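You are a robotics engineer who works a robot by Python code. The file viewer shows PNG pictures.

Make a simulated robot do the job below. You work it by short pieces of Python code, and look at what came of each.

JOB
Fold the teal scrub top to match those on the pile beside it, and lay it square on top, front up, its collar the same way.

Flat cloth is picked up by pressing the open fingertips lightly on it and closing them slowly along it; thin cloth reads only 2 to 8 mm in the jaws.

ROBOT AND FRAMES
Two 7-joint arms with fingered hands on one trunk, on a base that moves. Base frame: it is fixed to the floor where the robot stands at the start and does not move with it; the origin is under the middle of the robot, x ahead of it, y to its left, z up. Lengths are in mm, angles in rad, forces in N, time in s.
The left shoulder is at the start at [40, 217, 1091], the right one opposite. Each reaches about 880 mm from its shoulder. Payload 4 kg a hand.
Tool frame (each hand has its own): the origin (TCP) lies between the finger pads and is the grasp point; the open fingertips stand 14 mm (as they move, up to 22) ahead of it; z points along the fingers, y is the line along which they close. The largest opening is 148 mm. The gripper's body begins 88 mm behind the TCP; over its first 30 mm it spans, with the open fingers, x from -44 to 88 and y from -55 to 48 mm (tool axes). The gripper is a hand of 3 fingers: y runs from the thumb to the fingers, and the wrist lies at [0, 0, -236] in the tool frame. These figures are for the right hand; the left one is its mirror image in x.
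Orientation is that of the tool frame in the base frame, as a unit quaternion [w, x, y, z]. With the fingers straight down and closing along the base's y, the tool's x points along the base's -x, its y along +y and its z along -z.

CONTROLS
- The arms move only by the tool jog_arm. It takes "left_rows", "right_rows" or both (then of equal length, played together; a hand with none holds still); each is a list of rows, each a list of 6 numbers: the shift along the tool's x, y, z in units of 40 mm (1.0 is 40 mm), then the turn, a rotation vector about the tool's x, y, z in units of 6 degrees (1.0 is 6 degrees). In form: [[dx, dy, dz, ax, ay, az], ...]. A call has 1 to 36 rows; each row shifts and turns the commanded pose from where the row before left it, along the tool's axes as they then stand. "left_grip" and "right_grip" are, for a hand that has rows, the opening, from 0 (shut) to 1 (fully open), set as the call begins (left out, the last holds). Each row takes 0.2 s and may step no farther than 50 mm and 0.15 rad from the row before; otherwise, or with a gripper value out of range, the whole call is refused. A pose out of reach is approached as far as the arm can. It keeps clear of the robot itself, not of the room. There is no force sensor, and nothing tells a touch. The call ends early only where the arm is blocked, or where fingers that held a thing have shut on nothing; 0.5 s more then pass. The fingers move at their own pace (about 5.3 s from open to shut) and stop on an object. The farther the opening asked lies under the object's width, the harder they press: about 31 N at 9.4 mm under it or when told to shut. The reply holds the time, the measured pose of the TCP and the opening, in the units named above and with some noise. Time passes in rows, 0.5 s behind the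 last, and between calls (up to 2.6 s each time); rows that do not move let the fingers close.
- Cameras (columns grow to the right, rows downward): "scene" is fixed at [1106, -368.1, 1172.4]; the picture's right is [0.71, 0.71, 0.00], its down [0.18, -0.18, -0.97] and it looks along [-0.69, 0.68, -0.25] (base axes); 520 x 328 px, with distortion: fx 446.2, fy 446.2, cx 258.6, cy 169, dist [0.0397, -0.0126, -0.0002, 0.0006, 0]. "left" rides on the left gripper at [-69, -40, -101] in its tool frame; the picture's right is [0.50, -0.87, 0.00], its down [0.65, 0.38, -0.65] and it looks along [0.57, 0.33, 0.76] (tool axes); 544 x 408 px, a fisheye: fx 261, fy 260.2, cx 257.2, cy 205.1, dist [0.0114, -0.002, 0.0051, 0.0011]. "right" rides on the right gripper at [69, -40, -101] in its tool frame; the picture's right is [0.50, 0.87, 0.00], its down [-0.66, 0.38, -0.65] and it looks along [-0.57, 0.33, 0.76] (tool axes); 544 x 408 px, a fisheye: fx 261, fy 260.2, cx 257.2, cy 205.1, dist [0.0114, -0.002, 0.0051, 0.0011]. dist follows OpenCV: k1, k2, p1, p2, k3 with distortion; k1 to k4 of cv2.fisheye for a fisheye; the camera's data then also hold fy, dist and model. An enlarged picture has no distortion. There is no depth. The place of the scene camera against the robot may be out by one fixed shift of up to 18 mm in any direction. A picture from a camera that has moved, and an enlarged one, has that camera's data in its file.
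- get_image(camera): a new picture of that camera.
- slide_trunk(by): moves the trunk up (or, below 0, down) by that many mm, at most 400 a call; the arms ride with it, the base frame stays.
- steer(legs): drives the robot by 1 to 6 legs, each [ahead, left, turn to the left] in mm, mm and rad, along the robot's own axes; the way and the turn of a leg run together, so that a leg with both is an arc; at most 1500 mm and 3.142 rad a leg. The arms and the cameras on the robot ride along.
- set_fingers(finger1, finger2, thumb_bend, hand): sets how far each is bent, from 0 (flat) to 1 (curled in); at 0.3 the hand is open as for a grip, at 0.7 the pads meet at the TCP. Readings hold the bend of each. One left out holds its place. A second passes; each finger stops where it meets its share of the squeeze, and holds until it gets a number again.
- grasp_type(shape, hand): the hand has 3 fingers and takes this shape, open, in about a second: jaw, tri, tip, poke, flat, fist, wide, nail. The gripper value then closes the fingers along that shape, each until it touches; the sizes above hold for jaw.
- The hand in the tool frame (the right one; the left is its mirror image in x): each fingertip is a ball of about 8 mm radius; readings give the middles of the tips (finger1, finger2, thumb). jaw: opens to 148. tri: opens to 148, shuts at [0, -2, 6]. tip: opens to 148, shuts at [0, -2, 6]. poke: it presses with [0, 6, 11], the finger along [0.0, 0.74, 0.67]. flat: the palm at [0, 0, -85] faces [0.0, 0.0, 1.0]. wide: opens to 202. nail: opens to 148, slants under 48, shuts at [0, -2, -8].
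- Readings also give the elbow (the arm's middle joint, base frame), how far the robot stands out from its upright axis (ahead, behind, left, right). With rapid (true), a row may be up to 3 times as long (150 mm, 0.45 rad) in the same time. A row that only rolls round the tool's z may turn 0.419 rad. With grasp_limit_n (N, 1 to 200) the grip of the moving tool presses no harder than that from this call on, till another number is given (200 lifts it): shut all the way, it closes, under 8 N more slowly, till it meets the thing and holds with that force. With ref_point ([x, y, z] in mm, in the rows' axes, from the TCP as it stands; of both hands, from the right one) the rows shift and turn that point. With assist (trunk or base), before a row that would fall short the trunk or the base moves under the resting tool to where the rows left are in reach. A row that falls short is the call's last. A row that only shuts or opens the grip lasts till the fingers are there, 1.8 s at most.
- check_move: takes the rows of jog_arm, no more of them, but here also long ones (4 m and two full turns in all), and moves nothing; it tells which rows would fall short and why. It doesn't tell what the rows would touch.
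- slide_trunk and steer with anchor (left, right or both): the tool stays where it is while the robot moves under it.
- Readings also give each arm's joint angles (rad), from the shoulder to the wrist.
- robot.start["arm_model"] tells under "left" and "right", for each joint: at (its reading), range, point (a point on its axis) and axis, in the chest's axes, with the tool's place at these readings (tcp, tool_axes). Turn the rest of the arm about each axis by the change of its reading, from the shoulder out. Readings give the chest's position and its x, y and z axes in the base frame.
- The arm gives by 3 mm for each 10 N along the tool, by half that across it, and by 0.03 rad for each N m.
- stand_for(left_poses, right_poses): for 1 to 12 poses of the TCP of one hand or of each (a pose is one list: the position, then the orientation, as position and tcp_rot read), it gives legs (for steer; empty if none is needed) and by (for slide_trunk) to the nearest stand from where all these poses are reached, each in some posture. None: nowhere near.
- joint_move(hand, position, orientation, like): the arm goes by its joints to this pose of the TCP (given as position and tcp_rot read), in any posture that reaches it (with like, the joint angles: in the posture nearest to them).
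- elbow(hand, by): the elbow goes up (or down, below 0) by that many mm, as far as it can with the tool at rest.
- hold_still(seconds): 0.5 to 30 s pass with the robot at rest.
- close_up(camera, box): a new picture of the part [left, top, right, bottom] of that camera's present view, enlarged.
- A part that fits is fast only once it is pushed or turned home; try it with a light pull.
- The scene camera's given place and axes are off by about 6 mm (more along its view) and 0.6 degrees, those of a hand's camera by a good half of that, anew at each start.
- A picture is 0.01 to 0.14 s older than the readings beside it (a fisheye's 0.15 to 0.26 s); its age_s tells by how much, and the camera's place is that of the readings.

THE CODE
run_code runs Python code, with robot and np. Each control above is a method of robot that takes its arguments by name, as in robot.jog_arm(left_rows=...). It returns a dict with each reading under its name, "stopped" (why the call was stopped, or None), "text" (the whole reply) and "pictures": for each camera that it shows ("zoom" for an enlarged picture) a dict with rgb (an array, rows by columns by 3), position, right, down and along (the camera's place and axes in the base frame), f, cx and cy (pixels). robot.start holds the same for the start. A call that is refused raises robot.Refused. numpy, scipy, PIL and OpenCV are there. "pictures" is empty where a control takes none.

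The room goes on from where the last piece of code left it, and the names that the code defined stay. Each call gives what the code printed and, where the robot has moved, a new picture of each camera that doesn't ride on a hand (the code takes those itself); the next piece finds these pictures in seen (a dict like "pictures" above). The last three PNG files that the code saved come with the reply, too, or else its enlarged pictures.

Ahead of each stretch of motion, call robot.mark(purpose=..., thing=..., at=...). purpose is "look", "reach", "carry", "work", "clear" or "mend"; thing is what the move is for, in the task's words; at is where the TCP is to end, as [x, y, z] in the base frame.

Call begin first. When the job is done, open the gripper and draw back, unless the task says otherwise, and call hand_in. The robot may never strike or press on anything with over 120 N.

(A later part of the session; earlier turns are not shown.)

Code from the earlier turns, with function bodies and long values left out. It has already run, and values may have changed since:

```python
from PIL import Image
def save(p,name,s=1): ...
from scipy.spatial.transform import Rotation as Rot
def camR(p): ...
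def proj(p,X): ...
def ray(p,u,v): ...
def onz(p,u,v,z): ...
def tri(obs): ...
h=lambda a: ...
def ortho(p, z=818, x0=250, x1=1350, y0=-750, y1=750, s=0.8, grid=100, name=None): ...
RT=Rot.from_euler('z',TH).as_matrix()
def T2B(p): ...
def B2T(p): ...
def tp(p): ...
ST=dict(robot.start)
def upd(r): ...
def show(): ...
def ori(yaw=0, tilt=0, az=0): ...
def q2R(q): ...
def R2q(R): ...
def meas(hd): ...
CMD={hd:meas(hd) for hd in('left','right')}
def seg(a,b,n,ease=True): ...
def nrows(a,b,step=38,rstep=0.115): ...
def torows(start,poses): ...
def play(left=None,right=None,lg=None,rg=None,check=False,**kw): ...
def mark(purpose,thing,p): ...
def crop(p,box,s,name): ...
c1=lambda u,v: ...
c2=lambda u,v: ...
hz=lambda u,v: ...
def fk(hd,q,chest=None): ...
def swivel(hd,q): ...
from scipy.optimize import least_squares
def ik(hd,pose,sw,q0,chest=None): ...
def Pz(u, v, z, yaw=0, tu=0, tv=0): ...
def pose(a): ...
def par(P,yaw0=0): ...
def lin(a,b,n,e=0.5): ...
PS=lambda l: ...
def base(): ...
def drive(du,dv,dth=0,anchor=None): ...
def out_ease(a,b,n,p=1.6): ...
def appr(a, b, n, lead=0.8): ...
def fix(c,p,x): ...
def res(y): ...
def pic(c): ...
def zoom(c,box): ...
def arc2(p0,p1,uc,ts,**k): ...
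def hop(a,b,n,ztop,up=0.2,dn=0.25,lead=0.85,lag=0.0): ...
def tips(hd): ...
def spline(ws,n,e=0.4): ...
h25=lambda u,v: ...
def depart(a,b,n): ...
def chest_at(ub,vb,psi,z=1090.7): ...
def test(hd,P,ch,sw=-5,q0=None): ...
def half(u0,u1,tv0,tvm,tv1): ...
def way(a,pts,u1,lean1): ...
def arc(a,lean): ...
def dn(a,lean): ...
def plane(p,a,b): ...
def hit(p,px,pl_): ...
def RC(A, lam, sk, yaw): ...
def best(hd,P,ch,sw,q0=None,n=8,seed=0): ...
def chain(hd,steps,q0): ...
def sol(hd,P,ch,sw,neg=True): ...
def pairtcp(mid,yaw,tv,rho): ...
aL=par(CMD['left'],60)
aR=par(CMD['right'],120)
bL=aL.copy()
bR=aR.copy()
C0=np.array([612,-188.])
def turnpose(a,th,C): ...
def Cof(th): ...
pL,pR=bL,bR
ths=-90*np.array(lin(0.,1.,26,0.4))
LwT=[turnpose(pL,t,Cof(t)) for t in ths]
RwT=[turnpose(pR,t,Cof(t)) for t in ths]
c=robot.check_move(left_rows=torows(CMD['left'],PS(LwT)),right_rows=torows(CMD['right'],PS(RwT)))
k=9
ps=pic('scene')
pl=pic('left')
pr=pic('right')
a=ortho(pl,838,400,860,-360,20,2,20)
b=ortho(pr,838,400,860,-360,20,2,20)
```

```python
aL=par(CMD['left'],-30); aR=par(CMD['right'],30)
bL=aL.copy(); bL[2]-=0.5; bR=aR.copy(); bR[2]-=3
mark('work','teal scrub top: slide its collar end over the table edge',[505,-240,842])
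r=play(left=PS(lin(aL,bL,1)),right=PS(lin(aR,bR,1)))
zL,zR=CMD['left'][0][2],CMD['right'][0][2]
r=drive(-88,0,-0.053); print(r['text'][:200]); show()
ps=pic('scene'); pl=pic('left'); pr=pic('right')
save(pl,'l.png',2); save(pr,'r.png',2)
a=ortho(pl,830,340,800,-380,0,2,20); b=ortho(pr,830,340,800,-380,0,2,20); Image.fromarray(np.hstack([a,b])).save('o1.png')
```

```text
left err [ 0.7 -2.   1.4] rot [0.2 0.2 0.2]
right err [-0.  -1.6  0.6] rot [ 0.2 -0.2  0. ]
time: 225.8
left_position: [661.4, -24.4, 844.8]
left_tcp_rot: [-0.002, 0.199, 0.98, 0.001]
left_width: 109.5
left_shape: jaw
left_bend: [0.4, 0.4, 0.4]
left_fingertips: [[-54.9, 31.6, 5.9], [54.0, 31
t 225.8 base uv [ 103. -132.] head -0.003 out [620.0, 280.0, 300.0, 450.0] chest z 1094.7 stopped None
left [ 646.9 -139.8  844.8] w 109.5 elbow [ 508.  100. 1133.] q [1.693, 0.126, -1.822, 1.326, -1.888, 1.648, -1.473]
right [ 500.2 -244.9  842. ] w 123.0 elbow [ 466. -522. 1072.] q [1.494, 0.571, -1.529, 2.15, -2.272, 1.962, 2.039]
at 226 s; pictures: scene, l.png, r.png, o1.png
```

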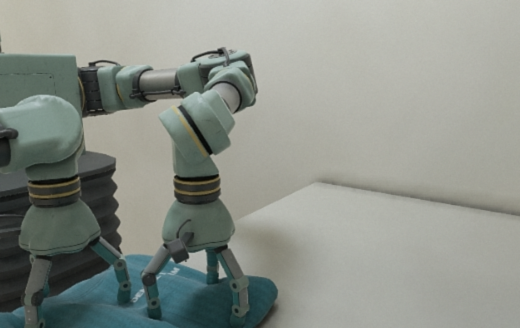

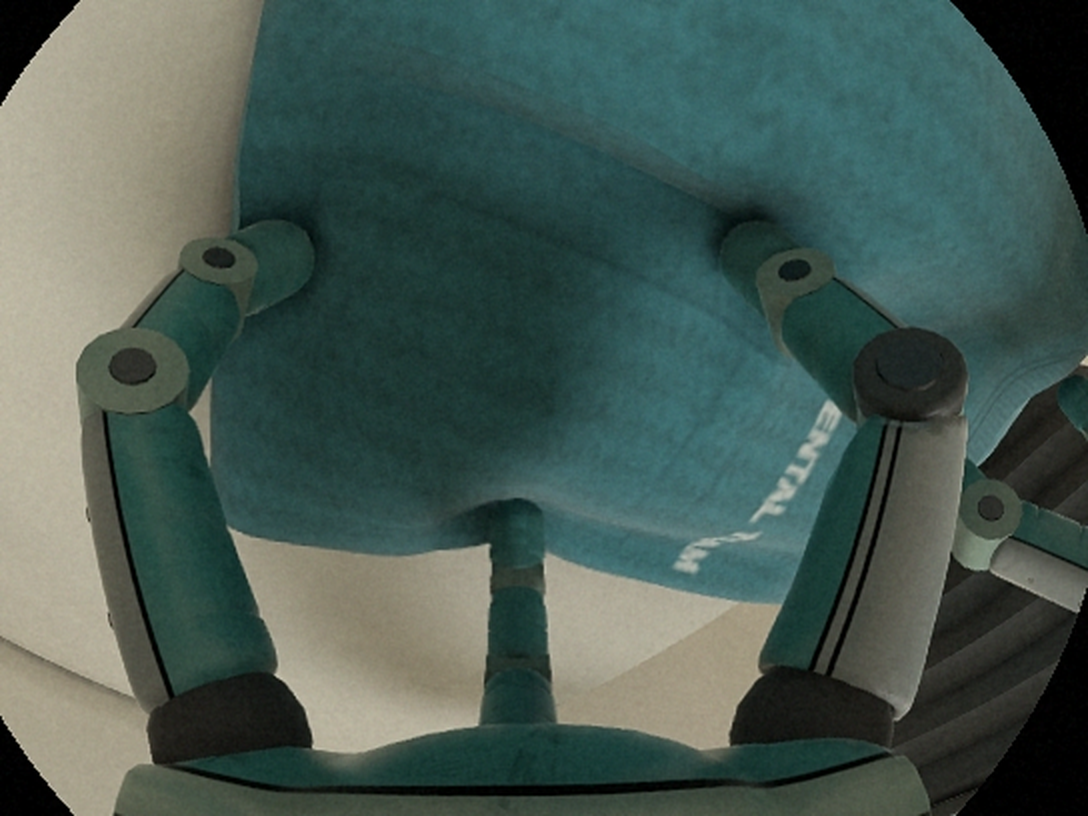

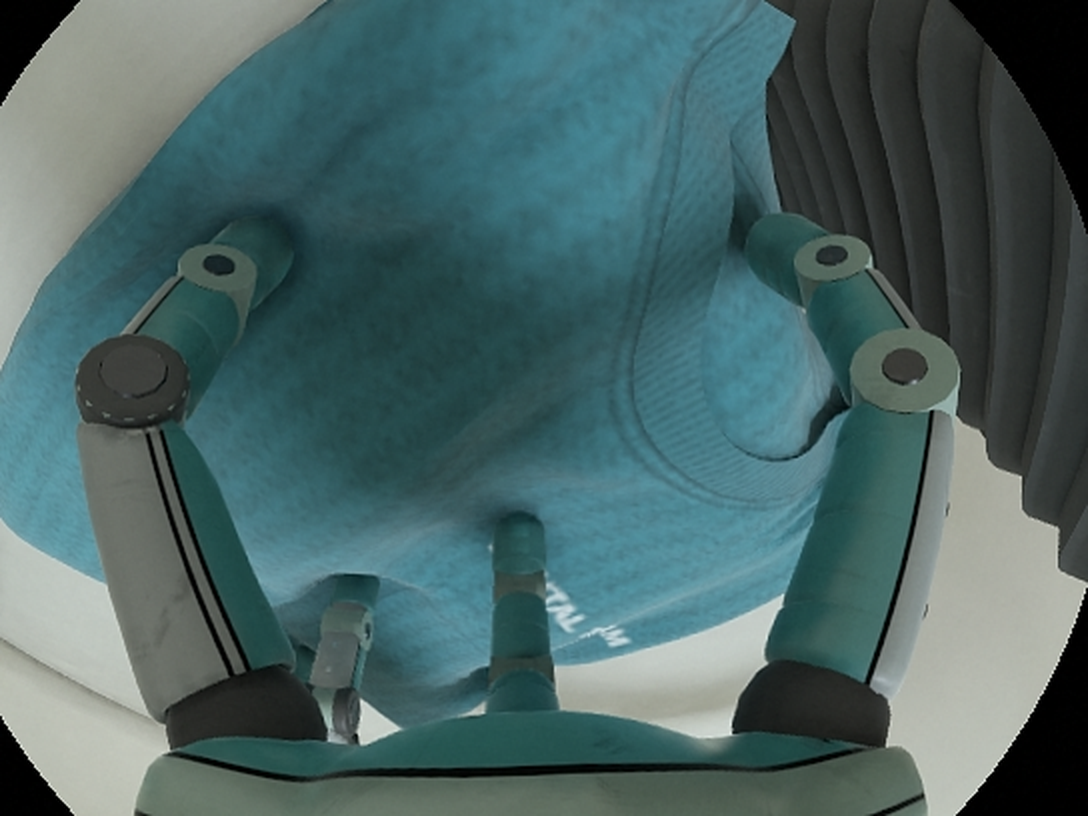

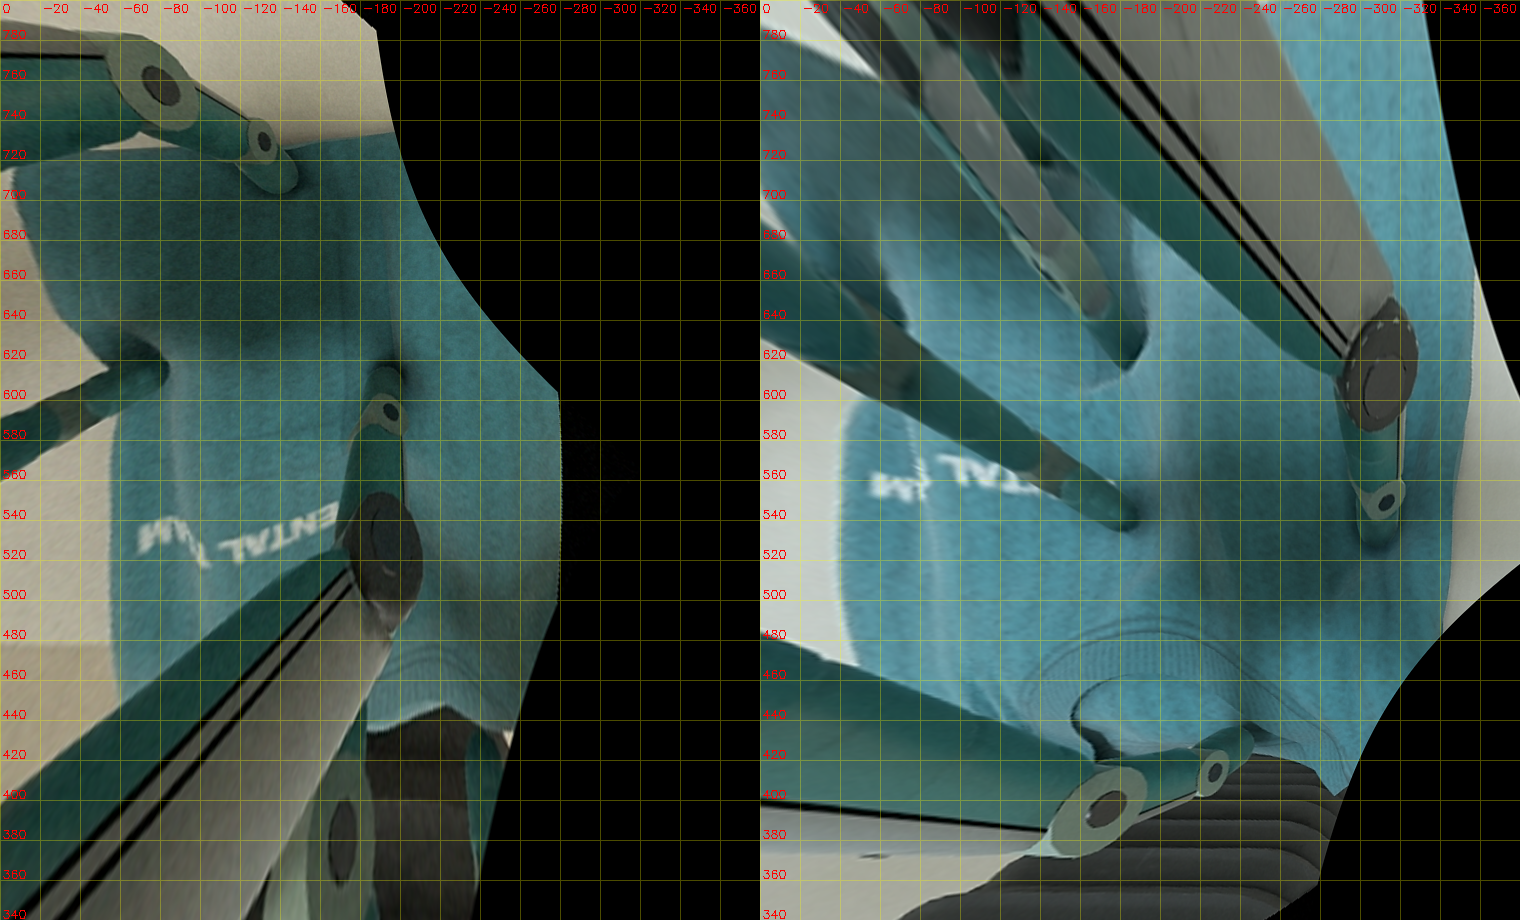

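```python
aL=par(CMD['left'],-30); aR=par(CMD['right'],30)
bL=Pz(620,-100,1030,30,8,0); bR=Pz(480,-320,1030,30,8,0)
Lw=depart(aL,bL,12); Rw=depart(aR,bR,12)
c=robot.check_move(left_rows=torows(CMD['left'],PS(Lw)),right_rows=torows(CMD['right'],PS(Rw))); print(c['text'][:100])
if c['text'].startswith('every row'):
    mark('clear','teal scrub top',bL[:3])
    r=play(left=PS(Lw),right=PS(Rw),lg=0.6,rg=0.6); show()
    ps=pic('scene'); pl=pic('left'); pr=pic('right'); S33,L33,R33=ps,pl,pr
    save(pl,'l.png',2); save(pr,'r.png',2)
    a=ortho(pl,838,360,800,-400,0,2,20); b=ortho(pr,838,360,800,-400,0,2,20); Image.fromarray(np.hstack([a,b])).save('o1.png')
```

```text
every row is in reach
left fingertips at the last pose, as now bent (base frame): [[650.0, 69.0, 102
Traceback (most recent call last):
  File "code98", line 7, in <module>
    r=play(left=PS(Lw),right=PS(Rw),lg=0.6,rg=0.6); show()
  File "code7", line 37, in play
    r=upd(robot.jog_arm(**a,**kw))
          ~~~~~~~~~~~~~^^^^^^^^^^
Refused: row 7 steps farther than a row can; nothing moved
at 226 s; pictures: scene
```

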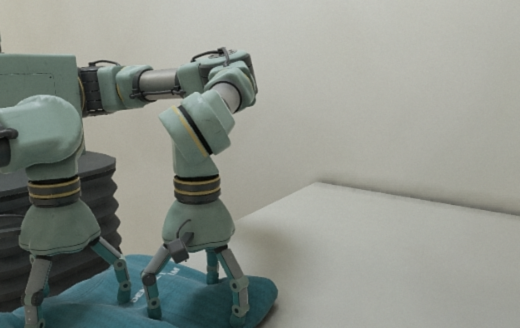

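```python
Lw=depart(aL,bL,14); Rw=depart(aR,bR,14)
r=play(left=PS(Lw),right=PS(Rw)); show()
ps=pic('scene'); pl=pic('left'); pr=pic('right'); S33,L33,R33=ps,pl,pr
save(pl,'l.png',2); save(pr,'r.png',2)
a=ortho(pl,838,360,800,-400,0,2,20); b=ortho(pr,838,360,800,-400,0,2,20); Image.fromarray(np.hstack([a,b])).save('o1.png')
```

```text
left err [-0.3 -0.5  0.5] rot [-0.   0.1  0. ]
right err [-0.3 -0.3  0.1] rot [0.2 0.  0. ]
t 229.3 base uv [ 103. -132.] head -0.003 out [610.0, 280.0, 350.0, 520.0] chest z 1094.7 stopped None
left [ 619.7 -100.5 1030.5] w 109.5 elbow [ 471.  156. 1246.] q [2.011, 0.283, -1.672, 1.557, -1.895, 1.895, -0.394]
right [ 479.7 -320.3 1030.1] w 122.8 elbow [ 403. -588. 1197.] q [1.918, 0.787, -1.349, 2.236, -2.0, 2.196, 1.772]
at 229 s; pictures: scene, l.png, r.png, o1.png
```

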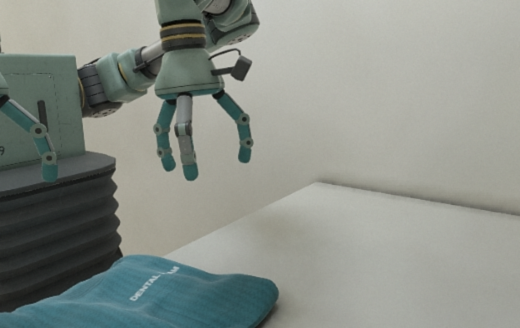

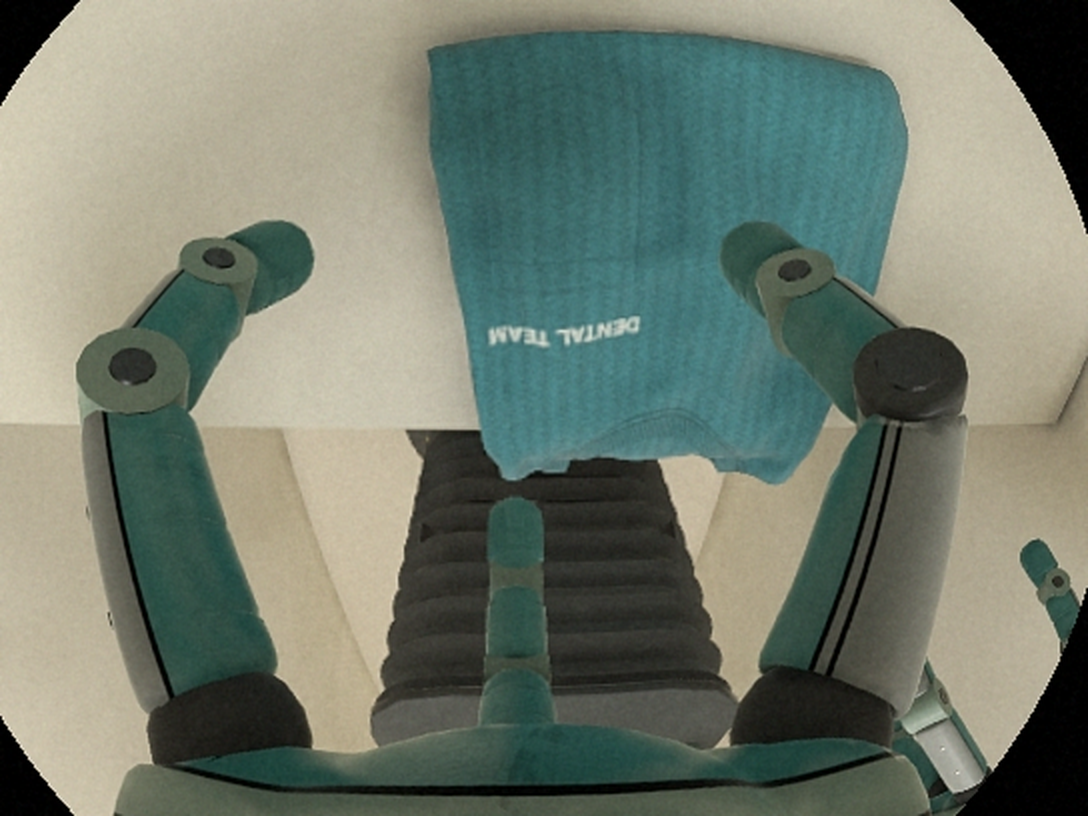

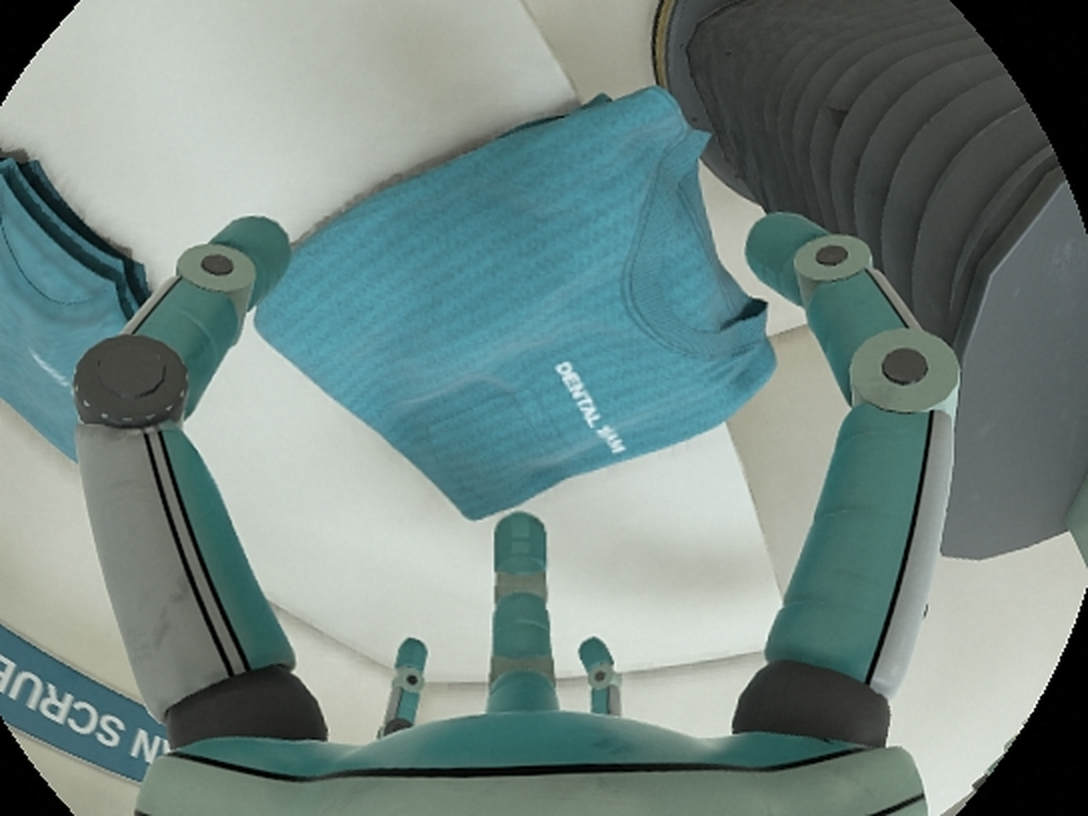

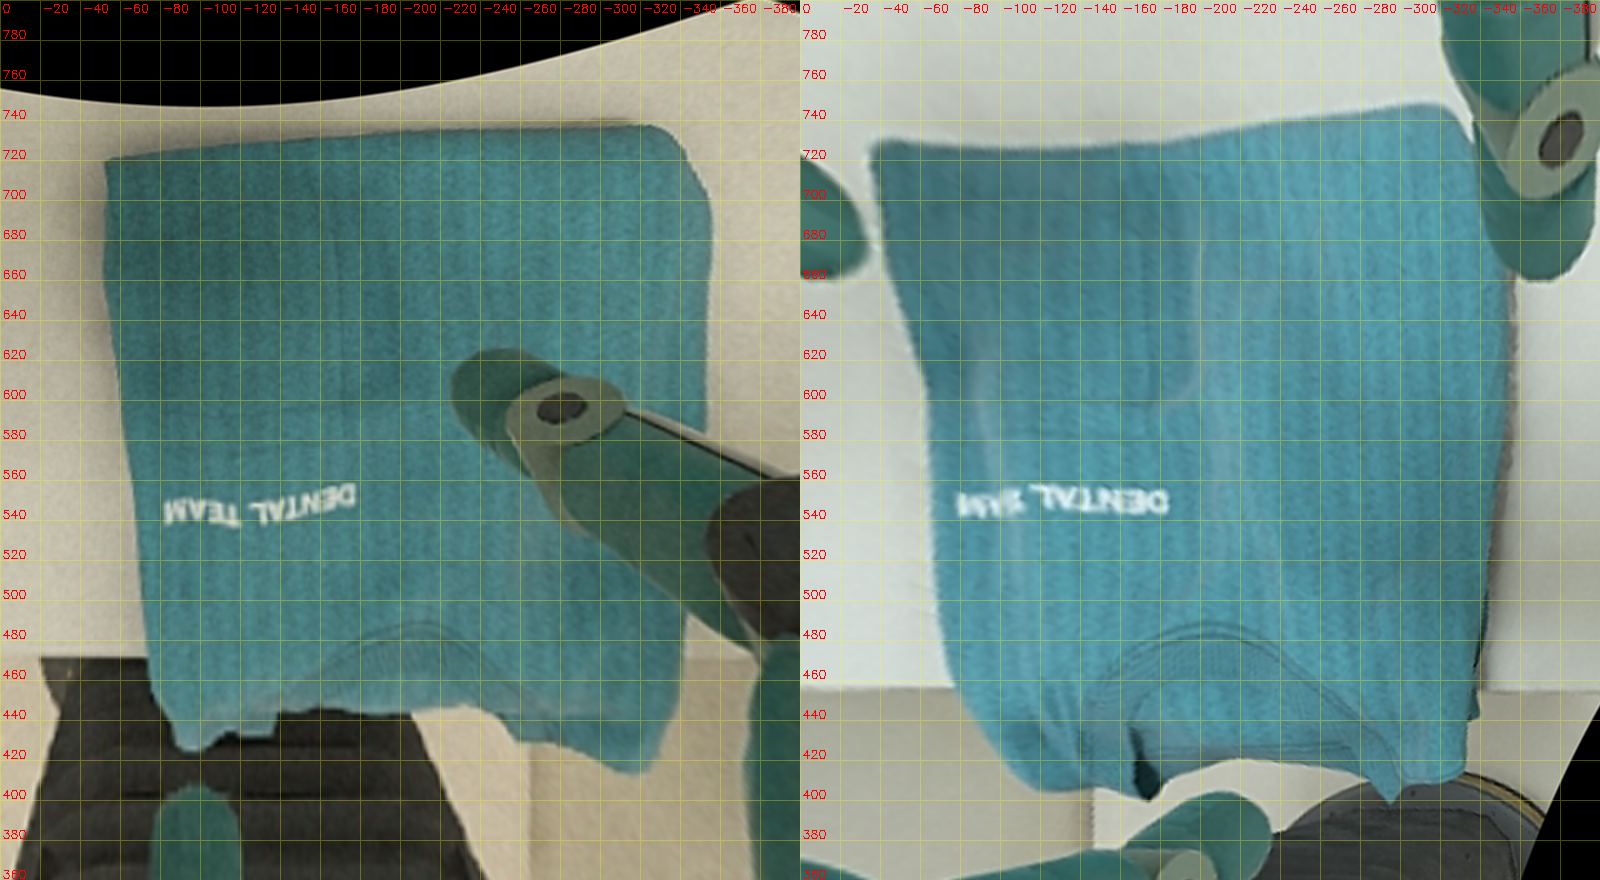

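```python
ub,vb=-120,-205
ch=chest_at(ub,vb,0,1094.7)
SK={'left':-15,'right':-10}; VC={'left':-115,'right':-300}
Q={}
for hd,sws in(('left',(-10,-35)),('right',(-10,-35,-55))):
    for sw in sws:
        P=(np.array([340,VC[hd]+(25 if hd=='left' else 15),880.]),RC(0,75,SK[hd],30))
        q=sol(hd,P,ch,sw); 
        if q is None: print(hd,sw,'none'); continue
        Q[hd,sw]=q; q0=np.array(ST[hd+'_joint angles'])
        path=np.array([fk(hd,q0+(q-q0)*t,ch)[1] for t in np.linspace(0,1,11)])
        a,b=path[0],path[-1]; n=(b-a)/np.linalg.norm(b-a); t=np.clip((path-a)@n,0,np.linalg.norm(b-a)); dev=np.linalg.norm(path-a-t[:,None]*n,axis=1)
        print(hd,sw,'q',q.round(2),'elbow',fk(hd,q,ch)[0][3].round(),'dev',dev.max().round()); print(path.round()[::2].tolist())
        s=1 if hd=='left' else -1
        steps=[('pre',P,ch,sw),('clamp',(np.array([440,VC[hd],828.]),RC(0,80,SK[hd],30)),ch,sw),
               ('lift',(np.array([600,VC[hd],1000.]),RC(0,60,SK[hd],30)),ch,sw),
               ('far',(np.array([1075,-372,1205.] if s>0 else [1100,-565,1205.]),RC(7,80,SK[hd],30)),chest_at(218,-330,0,1320),sw),
               ('end',(np.array([862,-398,900.] if s>0 else [888,-592,900.]),RC(7,50,SK[hd],30)),chest_at(218,-330,0,1320),sw)]
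        chain(hd,steps,q)
```

```text
left -10 none
left -35 none
right -10 q [ 0.69  0.28 -1.36  2.38  0.63 -2.86  0.29] elbow [ 154. -495.  824.] dev 320.0
[[251.0, -391.0, 1034.0], [197.0, -202.0, 1014.0], [184.0, -94.0, 1123.0], [319.0, -113.0, 1140.0], [394.0, -203.0, 986.0], [340.0, -285.0, 880.0]]
  pre    err   0.1 way   0.0 elbow [ 154. -495.  824.] d 307 q [ 0.69  0.28 -1.36  2.38  0.63 -2.86  0.29] tight [(4, 0.14), (6, 0.0)]
  clamp  err   0.0 way   0.0 elbow [ 213. -536.  907.] d 404 q [ 1.01  0.4  -1.7   2.    0.42 -2.3   0.41] tight []
  lift   err   0.0 way   0.0 elbow [ 276. -506. 1074.] d 507 q [ 1.49  0.31 -1.38  1.54  1.03 -1.84 -0.26] tight []
  far    err   0.0 way   0.0 elbow [ 605. -646. 1261.] d 615 q [ 1.38  0.36 -1.38  0.82  0.24 -0.6  -0.64] tight []
  end    err   0.0 way   0.0 elbow [ 500. -744. 1130.] d 525 q [ 0.88  0.65 -1.31  1.44  0.45 -1.05 -0.65] tight []
right -35 q [ 0.69  0.28 -1.36  2.38  0.63 -2.86  0.29] elbow [ 154. -495.  824.] dev 320.0
[[251.0, -391.0, 1034.0], [197.0, -202.0, 1014.0], [184.0, -94.0, 1123.0], [319.0, -113.0, 1140.0], [394.0, -203.0, 986.0], [340.0, -285.0, 880.0]]
  pre    err   0.0 way   0.0 elbow [ 154. -495.  824.] d 307 q [ 0.69  0.28 -1.36  2.38  0.63 -2.86  0.29] tight [(4, 0.14), (6, 0.0)]
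  clamp  err   0.0 way   0.0 elbow [ 145. -527.  826.] d 404 q [ 0.67  0.37 -1.27  2.    0.01 -1.98 -0.13] tight []
  lift   err   0.0 way   0.0 elbow [ 268. -474.  995.] d 507 q [ 1.24  0.21 -0.97  1.54  0.83 -1.99 -0.51] tight []
  far    err   0.0 way   0.0 elbow [ 601. -630. 1222.] d 615 q [ 1.24  0.29 -0.93  0.82  0.19 -0.61 -1.03] tight []
  end    err   0.0 way   0.0 elbow [ 464. -711. 1066.] d 525 q [ 0.61  0.53 -0.81  1.45  0.42 -1.11 -1.03] tight []
right -55 q [ 0.47  0.21 -1.14  2.38  0.12 -2.39 -0.33] elbow [  97. -472.  779.] dev 327.0
[[251.0, -391.0, 1034.0], [206.0, -207.0, 1003.0], [166.0, -95.0, 1103.0], [268.0, -107.0, 1167.0], [377.0, -191.0, 1050.0], [340.0, -285.0, 880.0]]
  pre    err   0.0 way   0.0 elbow [  97. -472.  779.] d 307 q [ 0.47  0.21 -1.14  2.38  0.12 -2.39 -0.33] tight [(4, 0.14)]
  clamp  err   0.0 way   0.0 elbow [  85. -491.  776.] d 404 q [ 0.43  0.26 -0.95  2.   -0.24 -1.69 -0.51] tight []
  lift   err   0.0 way   0.0 elbow [ 254. -428.  946.] d 506 q [ 1.08  0.07 -0.67  1.54  0.61 -2.01 -0.76] tight []
  far    err   0.0 way   0.0 elbow [ 598. -606. 1198.] d 615 q [ 1.15  0.21 -0.58  0.82  0.14 -0.61 -1.34] tight []
  end    err   0.0 way   0.0 elbow [ 443. -664. 1027.] d 525 q [ 0.48  0.36 -0.47  1.45  0.37 -1.14 -1.33] tight []
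at 229 s; pictures: none, as the robot has not moved
```

```python
mark('reach','teal scrub top: stand back to clamp its overhanging collar end',[440,-300,828])
r=drive(-245,-25,0.003); show()
ps=pic('scene'); pl=pic('left'); pr=pic('right'); S34,L34,R34=ps,pl,pr
save(pl,'l.png',2); save(pr,'r.png',2)
```

```text
t 231.8 base uv [-136. -161.] head 0.009 out [610.0, 280.0, 350.0, 520.0] chest z 1094.7 stopped None
left [ 381.7 -122.1 1029.6] w 109.5 elbow [ 230.  133. 1245.] q [2.009, 0.283, -1.674, 1.555, -1.895, 1.894, -0.396]
right [ 243.7 -343.3 1029.3] w 122.8 elbow [ 167. -612. 1196.] q [1.916, 0.787, -1.349, 2.236, -2.002, 2.194, 1.772]
at 232 s; pictures: scene, l.png, r.png
```

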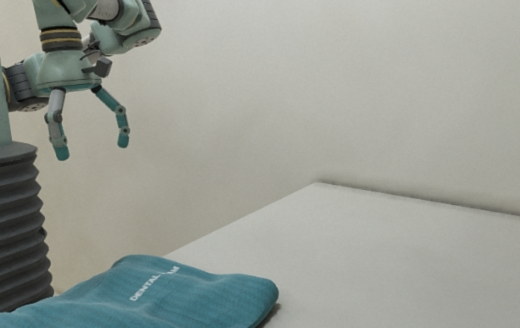

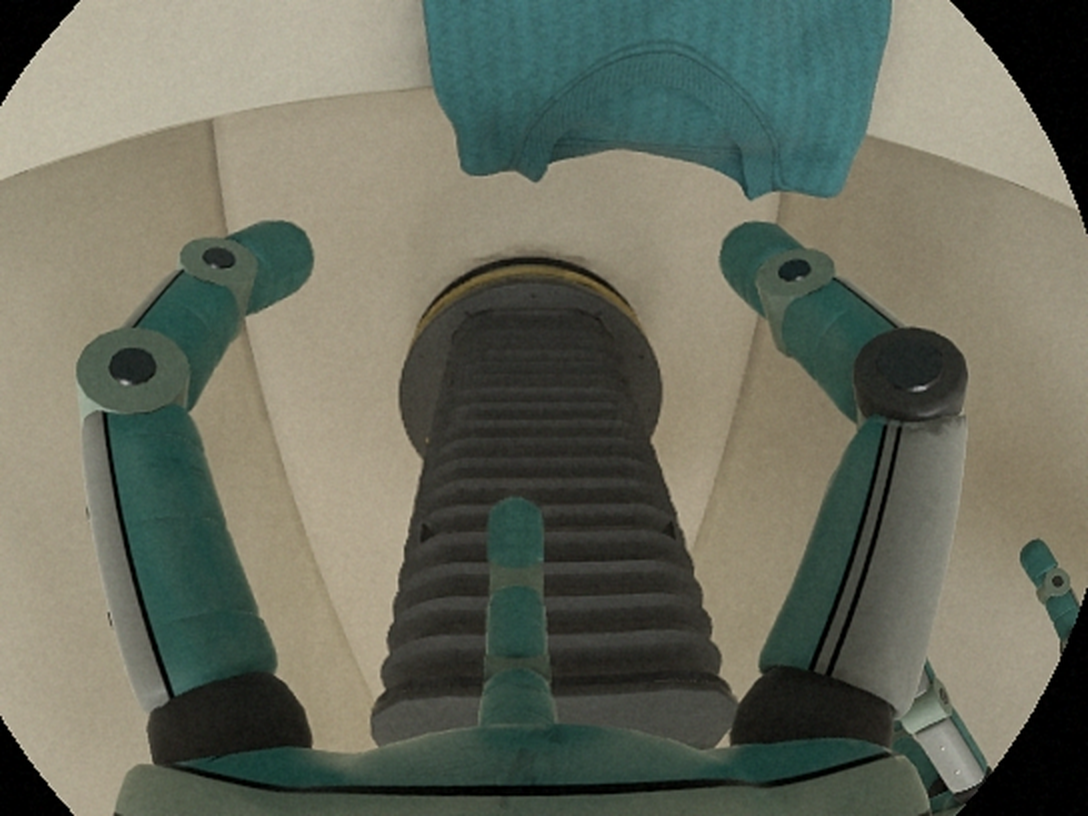

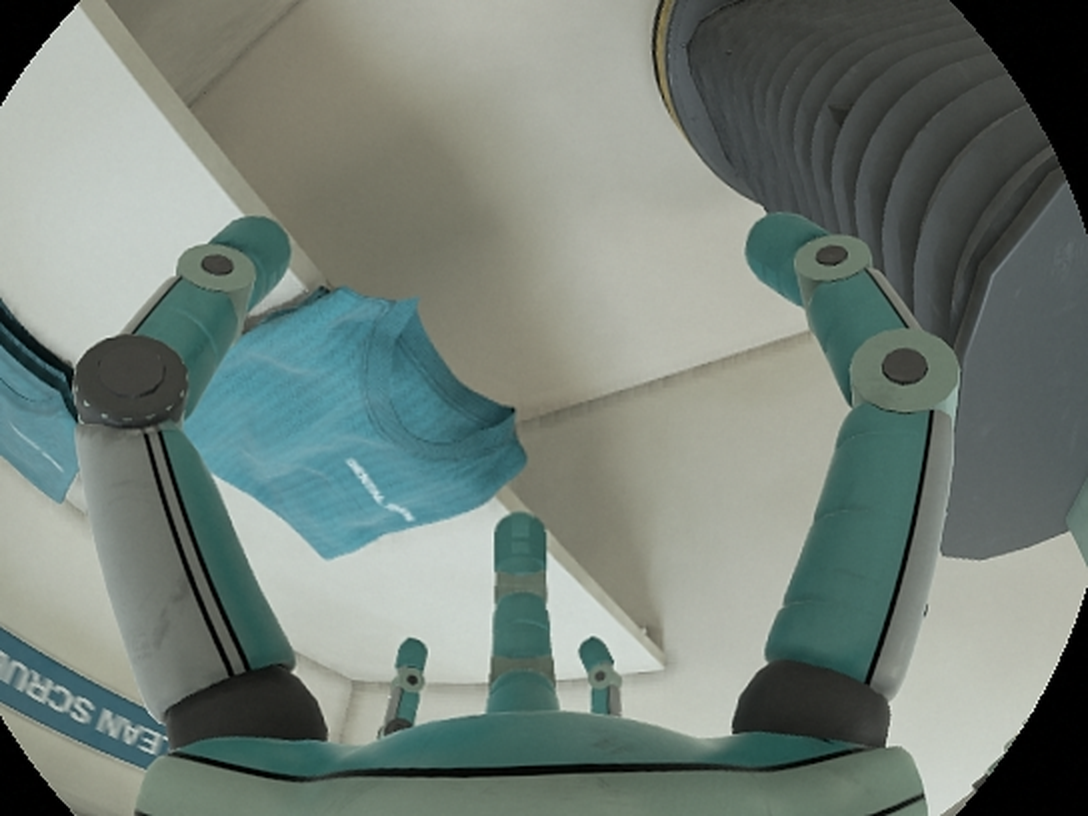

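```python
Zr=zoom('right',[140,120,290,270]); save(Zr,'z1.png',2)
for nm,obs in (('R collar pt',[(L34,752,199),(R34,418,298),(R33,711,134)]),('L collar pt',[(L34,536,181),(R34,514,408),(R33,767,302)]),
               ('R shoulder',[(L34,838,196),(R34,342,287),(R33,660,87)]),('L shoulder',[(L34,466,172),(R34,527,458),(R33,775,368)]),
               ('R hem',[(R34,327,287),(R33,606,95)])):
    X,e=tri([(p,*hz(a,b)) for p,a,b in obs]); print(nm,X.round(),e)
print('edge',onz(L34,*hz(400,90),818).round(),onz(L34,*hz(900,140),818).round(),onz(R34,*hz(160,107),818).round(),onz(R34,*hz(590,590),818).round())
print(onz(L34,*hz(432,88),822).round(),onz(L34,*hz(868,132),822).round())
ch=(B2T(ST['chest position']),RT.T@np.array(ST['chest axes']).T)
def jpath(hd,q0,q1):
    F=[fk(hd,q0+(q1-q0)*t,ch) for t in np.linspace(0,1,11)]; path=np.array([f[1] for f in F])
    a,b=path[0],path[-1]; n=(b-a)/np.linalg.norm(b-a); t=np.clip((path-a)@n,0,np.linalg.norm(b-a))
    print('   dev',np.linalg.norm(path-a-t[:,None]*n,axis=1).max().round(),path.round()[::2].tolist(),'elbow v',min(f[0][3][1] for f in F).round(),max(f[0][3][1] for f in F).round())
PRE={}
for hd,sw,v in(('left',-25,-100),('right',-55,-295)):
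    P=(np.array([365,v,850.]),RC(0,72,SK[hd],30)); q=sol(hd,P,ch,sw); PRE[hd]=(P,q)
    print(hd,q.round(2),fk(hd,q,ch)[0][[3,5]].round()); jpath(hd,np.array(ST[hd+'_joint angles']),q)
```

```text
R collar pt [ 395. -283.  799.] [array([0.4, 0.8]), array([0.7, 0.2]), array([-1.5,  0.2])]
L collar pt [ 396. -136.  784.] [array([0.9, 0.4]), array([1.2, 0.7]), array([-1.4, -0.3])]
R shoulder [ 414. -330.  835.] [array([ 2.1, -0.7]), array([2.7, 0.1]), array([-1. ,  0.1])]
L shoulder [405. -91. 808.] [array([0.3, 0.3]), array([0.8, 1.4]), array([-1.1, -1.4])]
R hem [ 442. -334.  818.] [array([-0.1, -0.2]), array([0.2, 0.3])]
edge [459. -54. 818.] [ 460. -385.  818.] [ 455. -522.  818.] [455. 169. 818.]
[459. -73. 822.] [ 459. -353.  822.]
left [ 0.74  0.58 -1.32  2.35  0.21 -1.68 -2.37] [[125. 234. 863.]
 [148. -39. 920.]]
   dev 225.0 [[378.0, -123.0, 1032.0], [318.0, -247.0, 973.0], [277.0, -323.0, 1014.0], [322.0, -308.0, 1049.0], [385.0, -219.0, 981.0], [365.0, -100.0, 850.0]] elbow v 131.0 234.0
right [ 0.38  0.34 -0.9   2.33  0.08 -2.04 -0.54] [[  56. -475.  775.]
 [ 144. -254.  922.]]
   dev 306.0 [[239.0, -344.0, 1031.0], [198.0, -174.0, 1005.0], [167.0, -70.0, 1101.0], [271.0, -90.0, 1170.0], [394.0, -188.0, 1056.0], [365.0, -295.0, 850.0]] elbow v -614.0 -475.0
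at 232 s; pictures: z1.png
```

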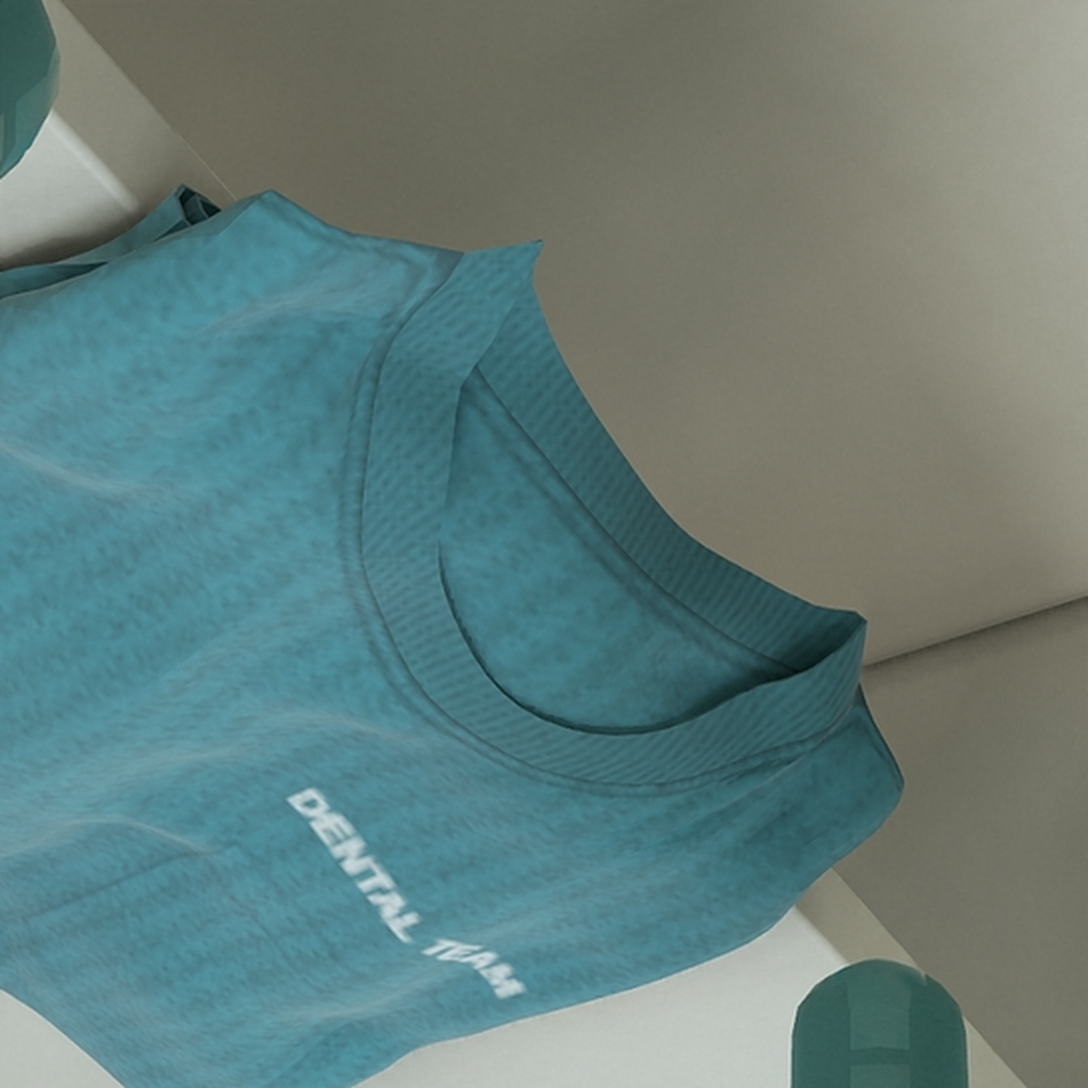

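```python
MID={}
for hd,tgt in(('left',[400,-110,990.]),('right',[350,-290,990.])):
    q0=np.array(ST[hd+'_joint angles']); q1=PRE[hd][1]; f=(q0[5]+0.3)/(q0[5]-q1[5]); qa=q0+(q1-q0)*f
    def res(x):
        q=qa.copy(); q[:4]=x
        return np.r_[fk(hd,q,ch)[1]-tgt,60*(x-qa[:4])]
    x=least_squares(res,qa[:4]).x; q=qa.copy(); q[:4]=x; P,t,R=fk(hd,q,ch); MID[hd]=((t,R),q)
    print(hd,q.round(2),'tcp',t.round(),'z',R[:,2].round(2),'elbow',P[3].round(),'wrist',P[5].round())
    jpath(hd,q0,q); jpath(hd,q,q1)
def R2q(R):
    x=Rot.from_matrix(R).as_quat(); return [float(x[3]),float(x[0]),float(x[1]),float(x[2])]
def jm(hd,P,q):
    r=upd(robot.joint_move(hand=hd,position=[float(x) for x in T2B(P[0])],orientation=R2q(RT@P[1]),like=[float(x) for x in q]))
    for h_ in('left','right'): CMD[h_]=meas(h_)
    CMD[hd]=(np.array(P[0],float),P[1]); m=meas(hd)
    print(hd,'err',(m[0]-P[0]).round(1),np.degrees(Rot.from_matrix(m[1]@P[1].T).as_rotvec()).round(1),'stopped',r['stopped']); return r
print(R2q(RT@meas('left')[1]),ST['left_tcp_rot'])
```

```text
left [ 1.18  0.9  -1.46  2.1  -0.61 -0.3  -1.61] tcp [ 403. -114.  990.] z [ 0.58 -0.81  0.04] elbow [ 137.  324. 1002.] wrist [266.  77. 979.]
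   dev 113.0 [[378.0, -123.0, 1032.0], [361.0, -167.0, 982.0], [341.0, -204.0, 971.0], [341.0, -214.0, 987.0], [367.0, -184.0, 1002.0], [403.0, -114.0, 990.0]] elbow v 131.0 324.0
   dev 21.0 [[403.0, -114.0, 990.0], [410.0, -120.0, 980.0], [412.0, -119.0, 958.0], [406.0, -114.0, 925.0], [391.0, -107.0, 888.0], [365.0, -100.0, 850.0]] elbow v 234.0 324.0
right [ 0.81  1.13 -1.14  2.28 -0.78 -0.3   0.41] tcp [ 355. -284.  991.] z [0.65 0.75 0.11] elbow [  49. -695.  979.] wrist [ 201. -461.  966.]
   dev 132.0 [[239.0, -344.0, 1031.0], [234.0, -281.0, 987.0], [225.0, -223.0, 980.0], [242.0, -194.0, 1001.0], [294.0, -213.0, 1015.0], [355.0, -284.0, 991.0]] elbow v -695.0 -614.0
   dev 51.0 [[355.0, -284.0, 991.0], [383.0, -278.0, 999.0], [403.0, -283.0, 983.0], [408.0, -292.0, 946.0], [395.0, -297.0, 898.0], [365.0, -295.0, 850.0]] elbow v -695.0 -475.0
[0.0679810699076791, -0.34590367923613186, 0.9357394328468772, -0.01099693777918339] [0.068, -0.346, 0.936, -0.011]
at 232 s; pictures: none, as the robot has not moved
```

```python
for hd,tgt in(('left',[430,-60,1000.]),('right',[400,-320,1060.])):
    q0=np.array(ST[hd+'_joint angles']); q1=PRE[hd][1]; f=(q0[5]+0.3)/(q0[5]-q1[5]); qa=q0+(q1-q0)*f
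    def res(x):
        q=qa.copy(); q[:4]=x; P,t,R=fk(hd,q,ch)
        return np.r_[t-tgt,60*(x-qa[:4]),3*min(0,P[3][1]+590)]
    x=least_squares(res,qa[:4]).x; q=qa.copy(); q[:4]=x; P,t,R=fk(hd,q,ch); MID[hd]=((t,R),q)
    print(hd,q.round(2),'tcp',t.round(),'z',R[:,2].round(2),'elbow',P[3].round(),'wrist',P[5].round())
    jpath(hd,q0,q); jpath(hd,q,q1)
```

```text
left [ 1.19  0.97 -1.44  2.06 -0.61 -0.3  -1.61] tcp [ 433.  -64. 1000.] z [ 0.67 -0.74  0.04] elbow [ 120.  341. 1014.] wrist [276. 111. 989.]
   dev 89.0 [[378.0, -123.0, 1032.0], [367.0, -161.0, 987.0], [356.0, -191.0, 980.0], [366.0, -191.0, 997.0], [398.0, -149.0, 1011.0], [433.0, -64.0, 1000.0]] elbow v 131.0 341.0
   dev 22.0 [[433.0, -64.0, 1000.0], [434.0, -80.0, 986.0], [430.0, -89.0, 960.0], [418.0, -94.0, 926.0], [396.0, -97.0, 887.0], [365.0, -100.0, 850.0]] elbow v 234.0 341.0
right [ 0.4   0.67 -0.49  2.17 -0.78 -0.3   0.41] tcp [ 409. -308. 1064.] z [0.74 0.46 0.49] elbow [  49. -591.  833.] wrist [ 234. -416.  947.]
   dev 208.0 [[239.0, -344.0, 1031.0], [230.0, -241.0, 1002.0], [217.0, -159.0, 1029.0], [245.0, -136.0, 1089.0], [325.0, -189.0, 1118.0], [409.0, -308.0, 1064.0]] elbow v -614.0 -591.0
   dev 42.0 [[409.0, -308.0, 1064.0], [425.0, -317.0, 1036.0], [431.0, -320.0, 991.0], [423.0, -315.0, 938.0], [399.0, -306.0, 888.0], [365.0, -295.0, 850.0]] elbow v -591.0 -475.0
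at 232 s; pictures: none, as the robot has not moved
```

```python
def spheres(hd,q,rho=70):
    P,t,R=fk(hd,q,ch); s=-1 if hd=='left' else 1
    L=[(t+R@[0,0,-20],rho+18),(t+R@[0,0,-110],62),(t+R@[0,0,-180],50),(P[5],60),((P[5]+P[3])/2,50),(t+R@[s*75,-43,-108],30)]
    return L
def gap(qr,ql): return min(np.linalg.norm(a-b)-r1-r2 for a,r1 in spheres('right',qr) for b,r2 in spheres('left',ql))
P=(np.array([360,-85,850.]),RC(0,72,SK['left'],30)); PRE['left']=(P,sol('left',P,ch,-25))
q0=np.array(ST['right_joint angles']); q1=PRE['right'][1]; ql=PRE['left'][1]
ts=np.linspace(0,1,9)
def cost(x,show_=False):
    q=np.r_[x[:5],-0.25,x[5]]; out=[]
    for a,b in((q0,q),(q,q1)):
        F=[fk('right',a+(b-a)*t,ch) for t in ts]; path=np.array([f[1] for f in F])
        out+=list(np.linalg.norm(np.diff(path,axis=0),axis=1)*1.0)
        out+=[3*min(0,f[0][3][1]+630) for f in F]+[3*min(0,gap(a+(b-a)*t,ql)-25) for t in ts[::2]]
        out+=list(25*(b-a))
    return np.array(out)
x0=np.r_[MID['right'][1][:5],MID['right'][1][6]]
x=least_squares(cost,x0,max_nfev=25).x; q=np.r_[x[:5],-0.25,x[5]]; P_,t,R=fk('right',q,ch); MID['right']=((t,R),q)
print(q.round(2),t.round(),R[:,2].round(2),P_[3].round()); jpath('right',q0,q); jpath('right',q,q1)
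print([round(gap(q0+(q-q0)*t,ql)) for t in ts],[round(gap(q+(q1-q)*t,ql)) for t in ts])
qL0=np.array(ST['left_joint angles']); qm=MID['left'][1]
print([round(gap(q0,qL0+(qm-qL0)*t)) for t in ts],[round(gap(q0,qm+(ql-qm)*t)) for t in ts])
```

```text
[ 0.73  0.85 -1.    2.08 -0.96 -0.25  0.61] [ 407. -236.  994.] [0.64 0.73 0.24] [  94. -634.  912.]
   dev 139.0 [[239.0, -344.0, 1031.0], [248.0, -264.0, 992.0], [251.0, -192.0, 989.0], [279.0, -153.0, 1011.0], [338.0, -167.0, 1024.0], [407.0, -236.0, 994.0]] elbow v -634.0 -614.0
   dev 40.0 [[407.0, -236.0, 994.0], [421.0, -245.0, 1005.0], [429.0, -263.0, 987.0], [424.0, -280.0, 946.0], [402.0, -291.0, 896.0], [365.0, -295.0, 850.0]] elbow v -634.0 -475.0
[169, 116, 72, 41, 19, 9, 20, 27, 47] [47, 55, 60, 61, 58, 52, 45, 39, 36]
[85, 69, 53, 39, 35, 46, 74, 119, 175] [175, 167, 162, 159, 158, 159, 161, 164, 169]
at 232 s; pictures: none, as the robot has not moved
```

```python
P=(np.array([352,-70,862.]),RC(0,72,SK['left'],30)); PRE['left']=(P,sol('left',P,ch,-25))
P=(np.array([362,-295,900.]),RC(0,72,SK['right'],30)); PRE['right']=(P,sol('right',P,ch,-55))
print(PRE['left'][1].round(2),PRE['right'][1].round(2))
jpath('left',MID['left'][1],PRE['left'][1]); jpath('right',MID['right'][1],PRE['right'][1])
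ql=PRE['left'][1]; print([round(gap(q0+(q-q0)*t,ql)) for t in ts])
mark('reach','teal scrub top: left hand level with its collar end',PRE['left'][0][0])
r=jm('left',*MID['left']); show()
r=jm('left',*PRE['left']); show()
```

```text
[ 0.67  0.66 -1.23  2.44  0.23 -1.66 -2.44] [ 0.48  0.29 -0.87  2.43  0.29 -2.3  -0.5 ]
   dev 16.0 [[433.0, -64.0, 1000.0], [430.0, -76.0, 989.0], [422.0, -79.0, 967.0], [408.0, -78.0, 935.0], [384.0, -75.0, 898.0], [352.0, -70.0, 862.0]] elbow v 260.0 341.0
   dev 47.0 [[407.0, -236.0, 994.0], [422.0, -247.0, 1022.0], [431.0, -269.0, 1013.0], [424.0, -285.0, 977.0], [399.0, -293.0, 934.0], [362.0, -295.0, 900.0]] elbow v -634.0 -459.0
[172, 118, 73, 40, 22, 15, 17, 29, 54]
left err [0.4 0.1 0. ] [0. 0. 0.] stopped None
t 236.4 base uv [-136. -161.] head 0.009 out [630.0, 280.0, 570.0, 520.0] chest z 1094.3 stopped None
left [433.7 -64.  999.7] w 109.5 elbow [ 121.  344. 1023.] q [1.243, 0.97, -1.496, 2.073, -0.627, -0.337, -1.555]
right [ 243.1 -342.2 1029.6] w 122.8 elbow [ 167. -612. 1196.] q [1.916, 0.787, -1.351, 2.234, -2.002, 2.194, 1.77]
left err [-0.1 -0.6  0.6] [0.2 0.  0.1] stopped None
t 238.9 base uv [-136. -161.] head 0.009 out [530.0, 280.0, 490.0, 520.0] chest z 1094.9 stopped None
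left [351.9 -70.6 862.6] w 109.5 elbow [103. 258. 862.] q [0.675, 0.651, -1.23, 2.447, 0.236, -1.688, -2.433]
right [ 243.2 -342.7 1029.5] w 122.8 elbow [ 168. -612. 1196.] q [1.915, 0.787, -1.351, 2.232, -2.004, 2.192, 1.77]
at 239 s; pictures: scene
```

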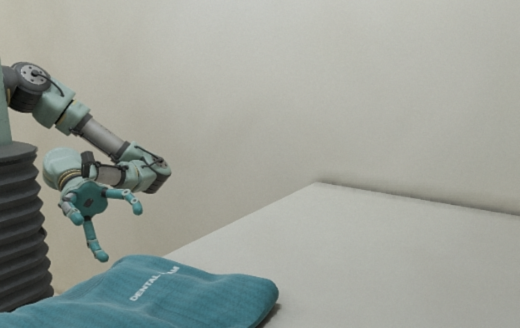

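```python
mark('reach','teal scrub top: right hand level with its collar end',PRE['right'][0][0])
try:
    r=jm('right',*MID['right']); show()
    r=jm('right',*PRE['right']); show()
except robot.Refused as e: print('refused',e)
ps=pic('scene'); pl=pic('left'); pr=pic('right'); S35,L35,R35=ps,pl,pr
save(pl,'l.png',2); save(pr,'r.png',2); print(swivel('right',ST['right_joint angles']),swivel('left',ST['left_joint angles']))
```

```text
refused it found no way there; nothing moved
(np.float64(-6.170030529677831), np.float64(264.062727403898), np.float64(345.4390920544335)) (np.float64(-25.52044503122035), np.float64(275.56776160082126), np.float64(287.33987560862863))
at 239 s; pictures: scene, l.png, r.png
```

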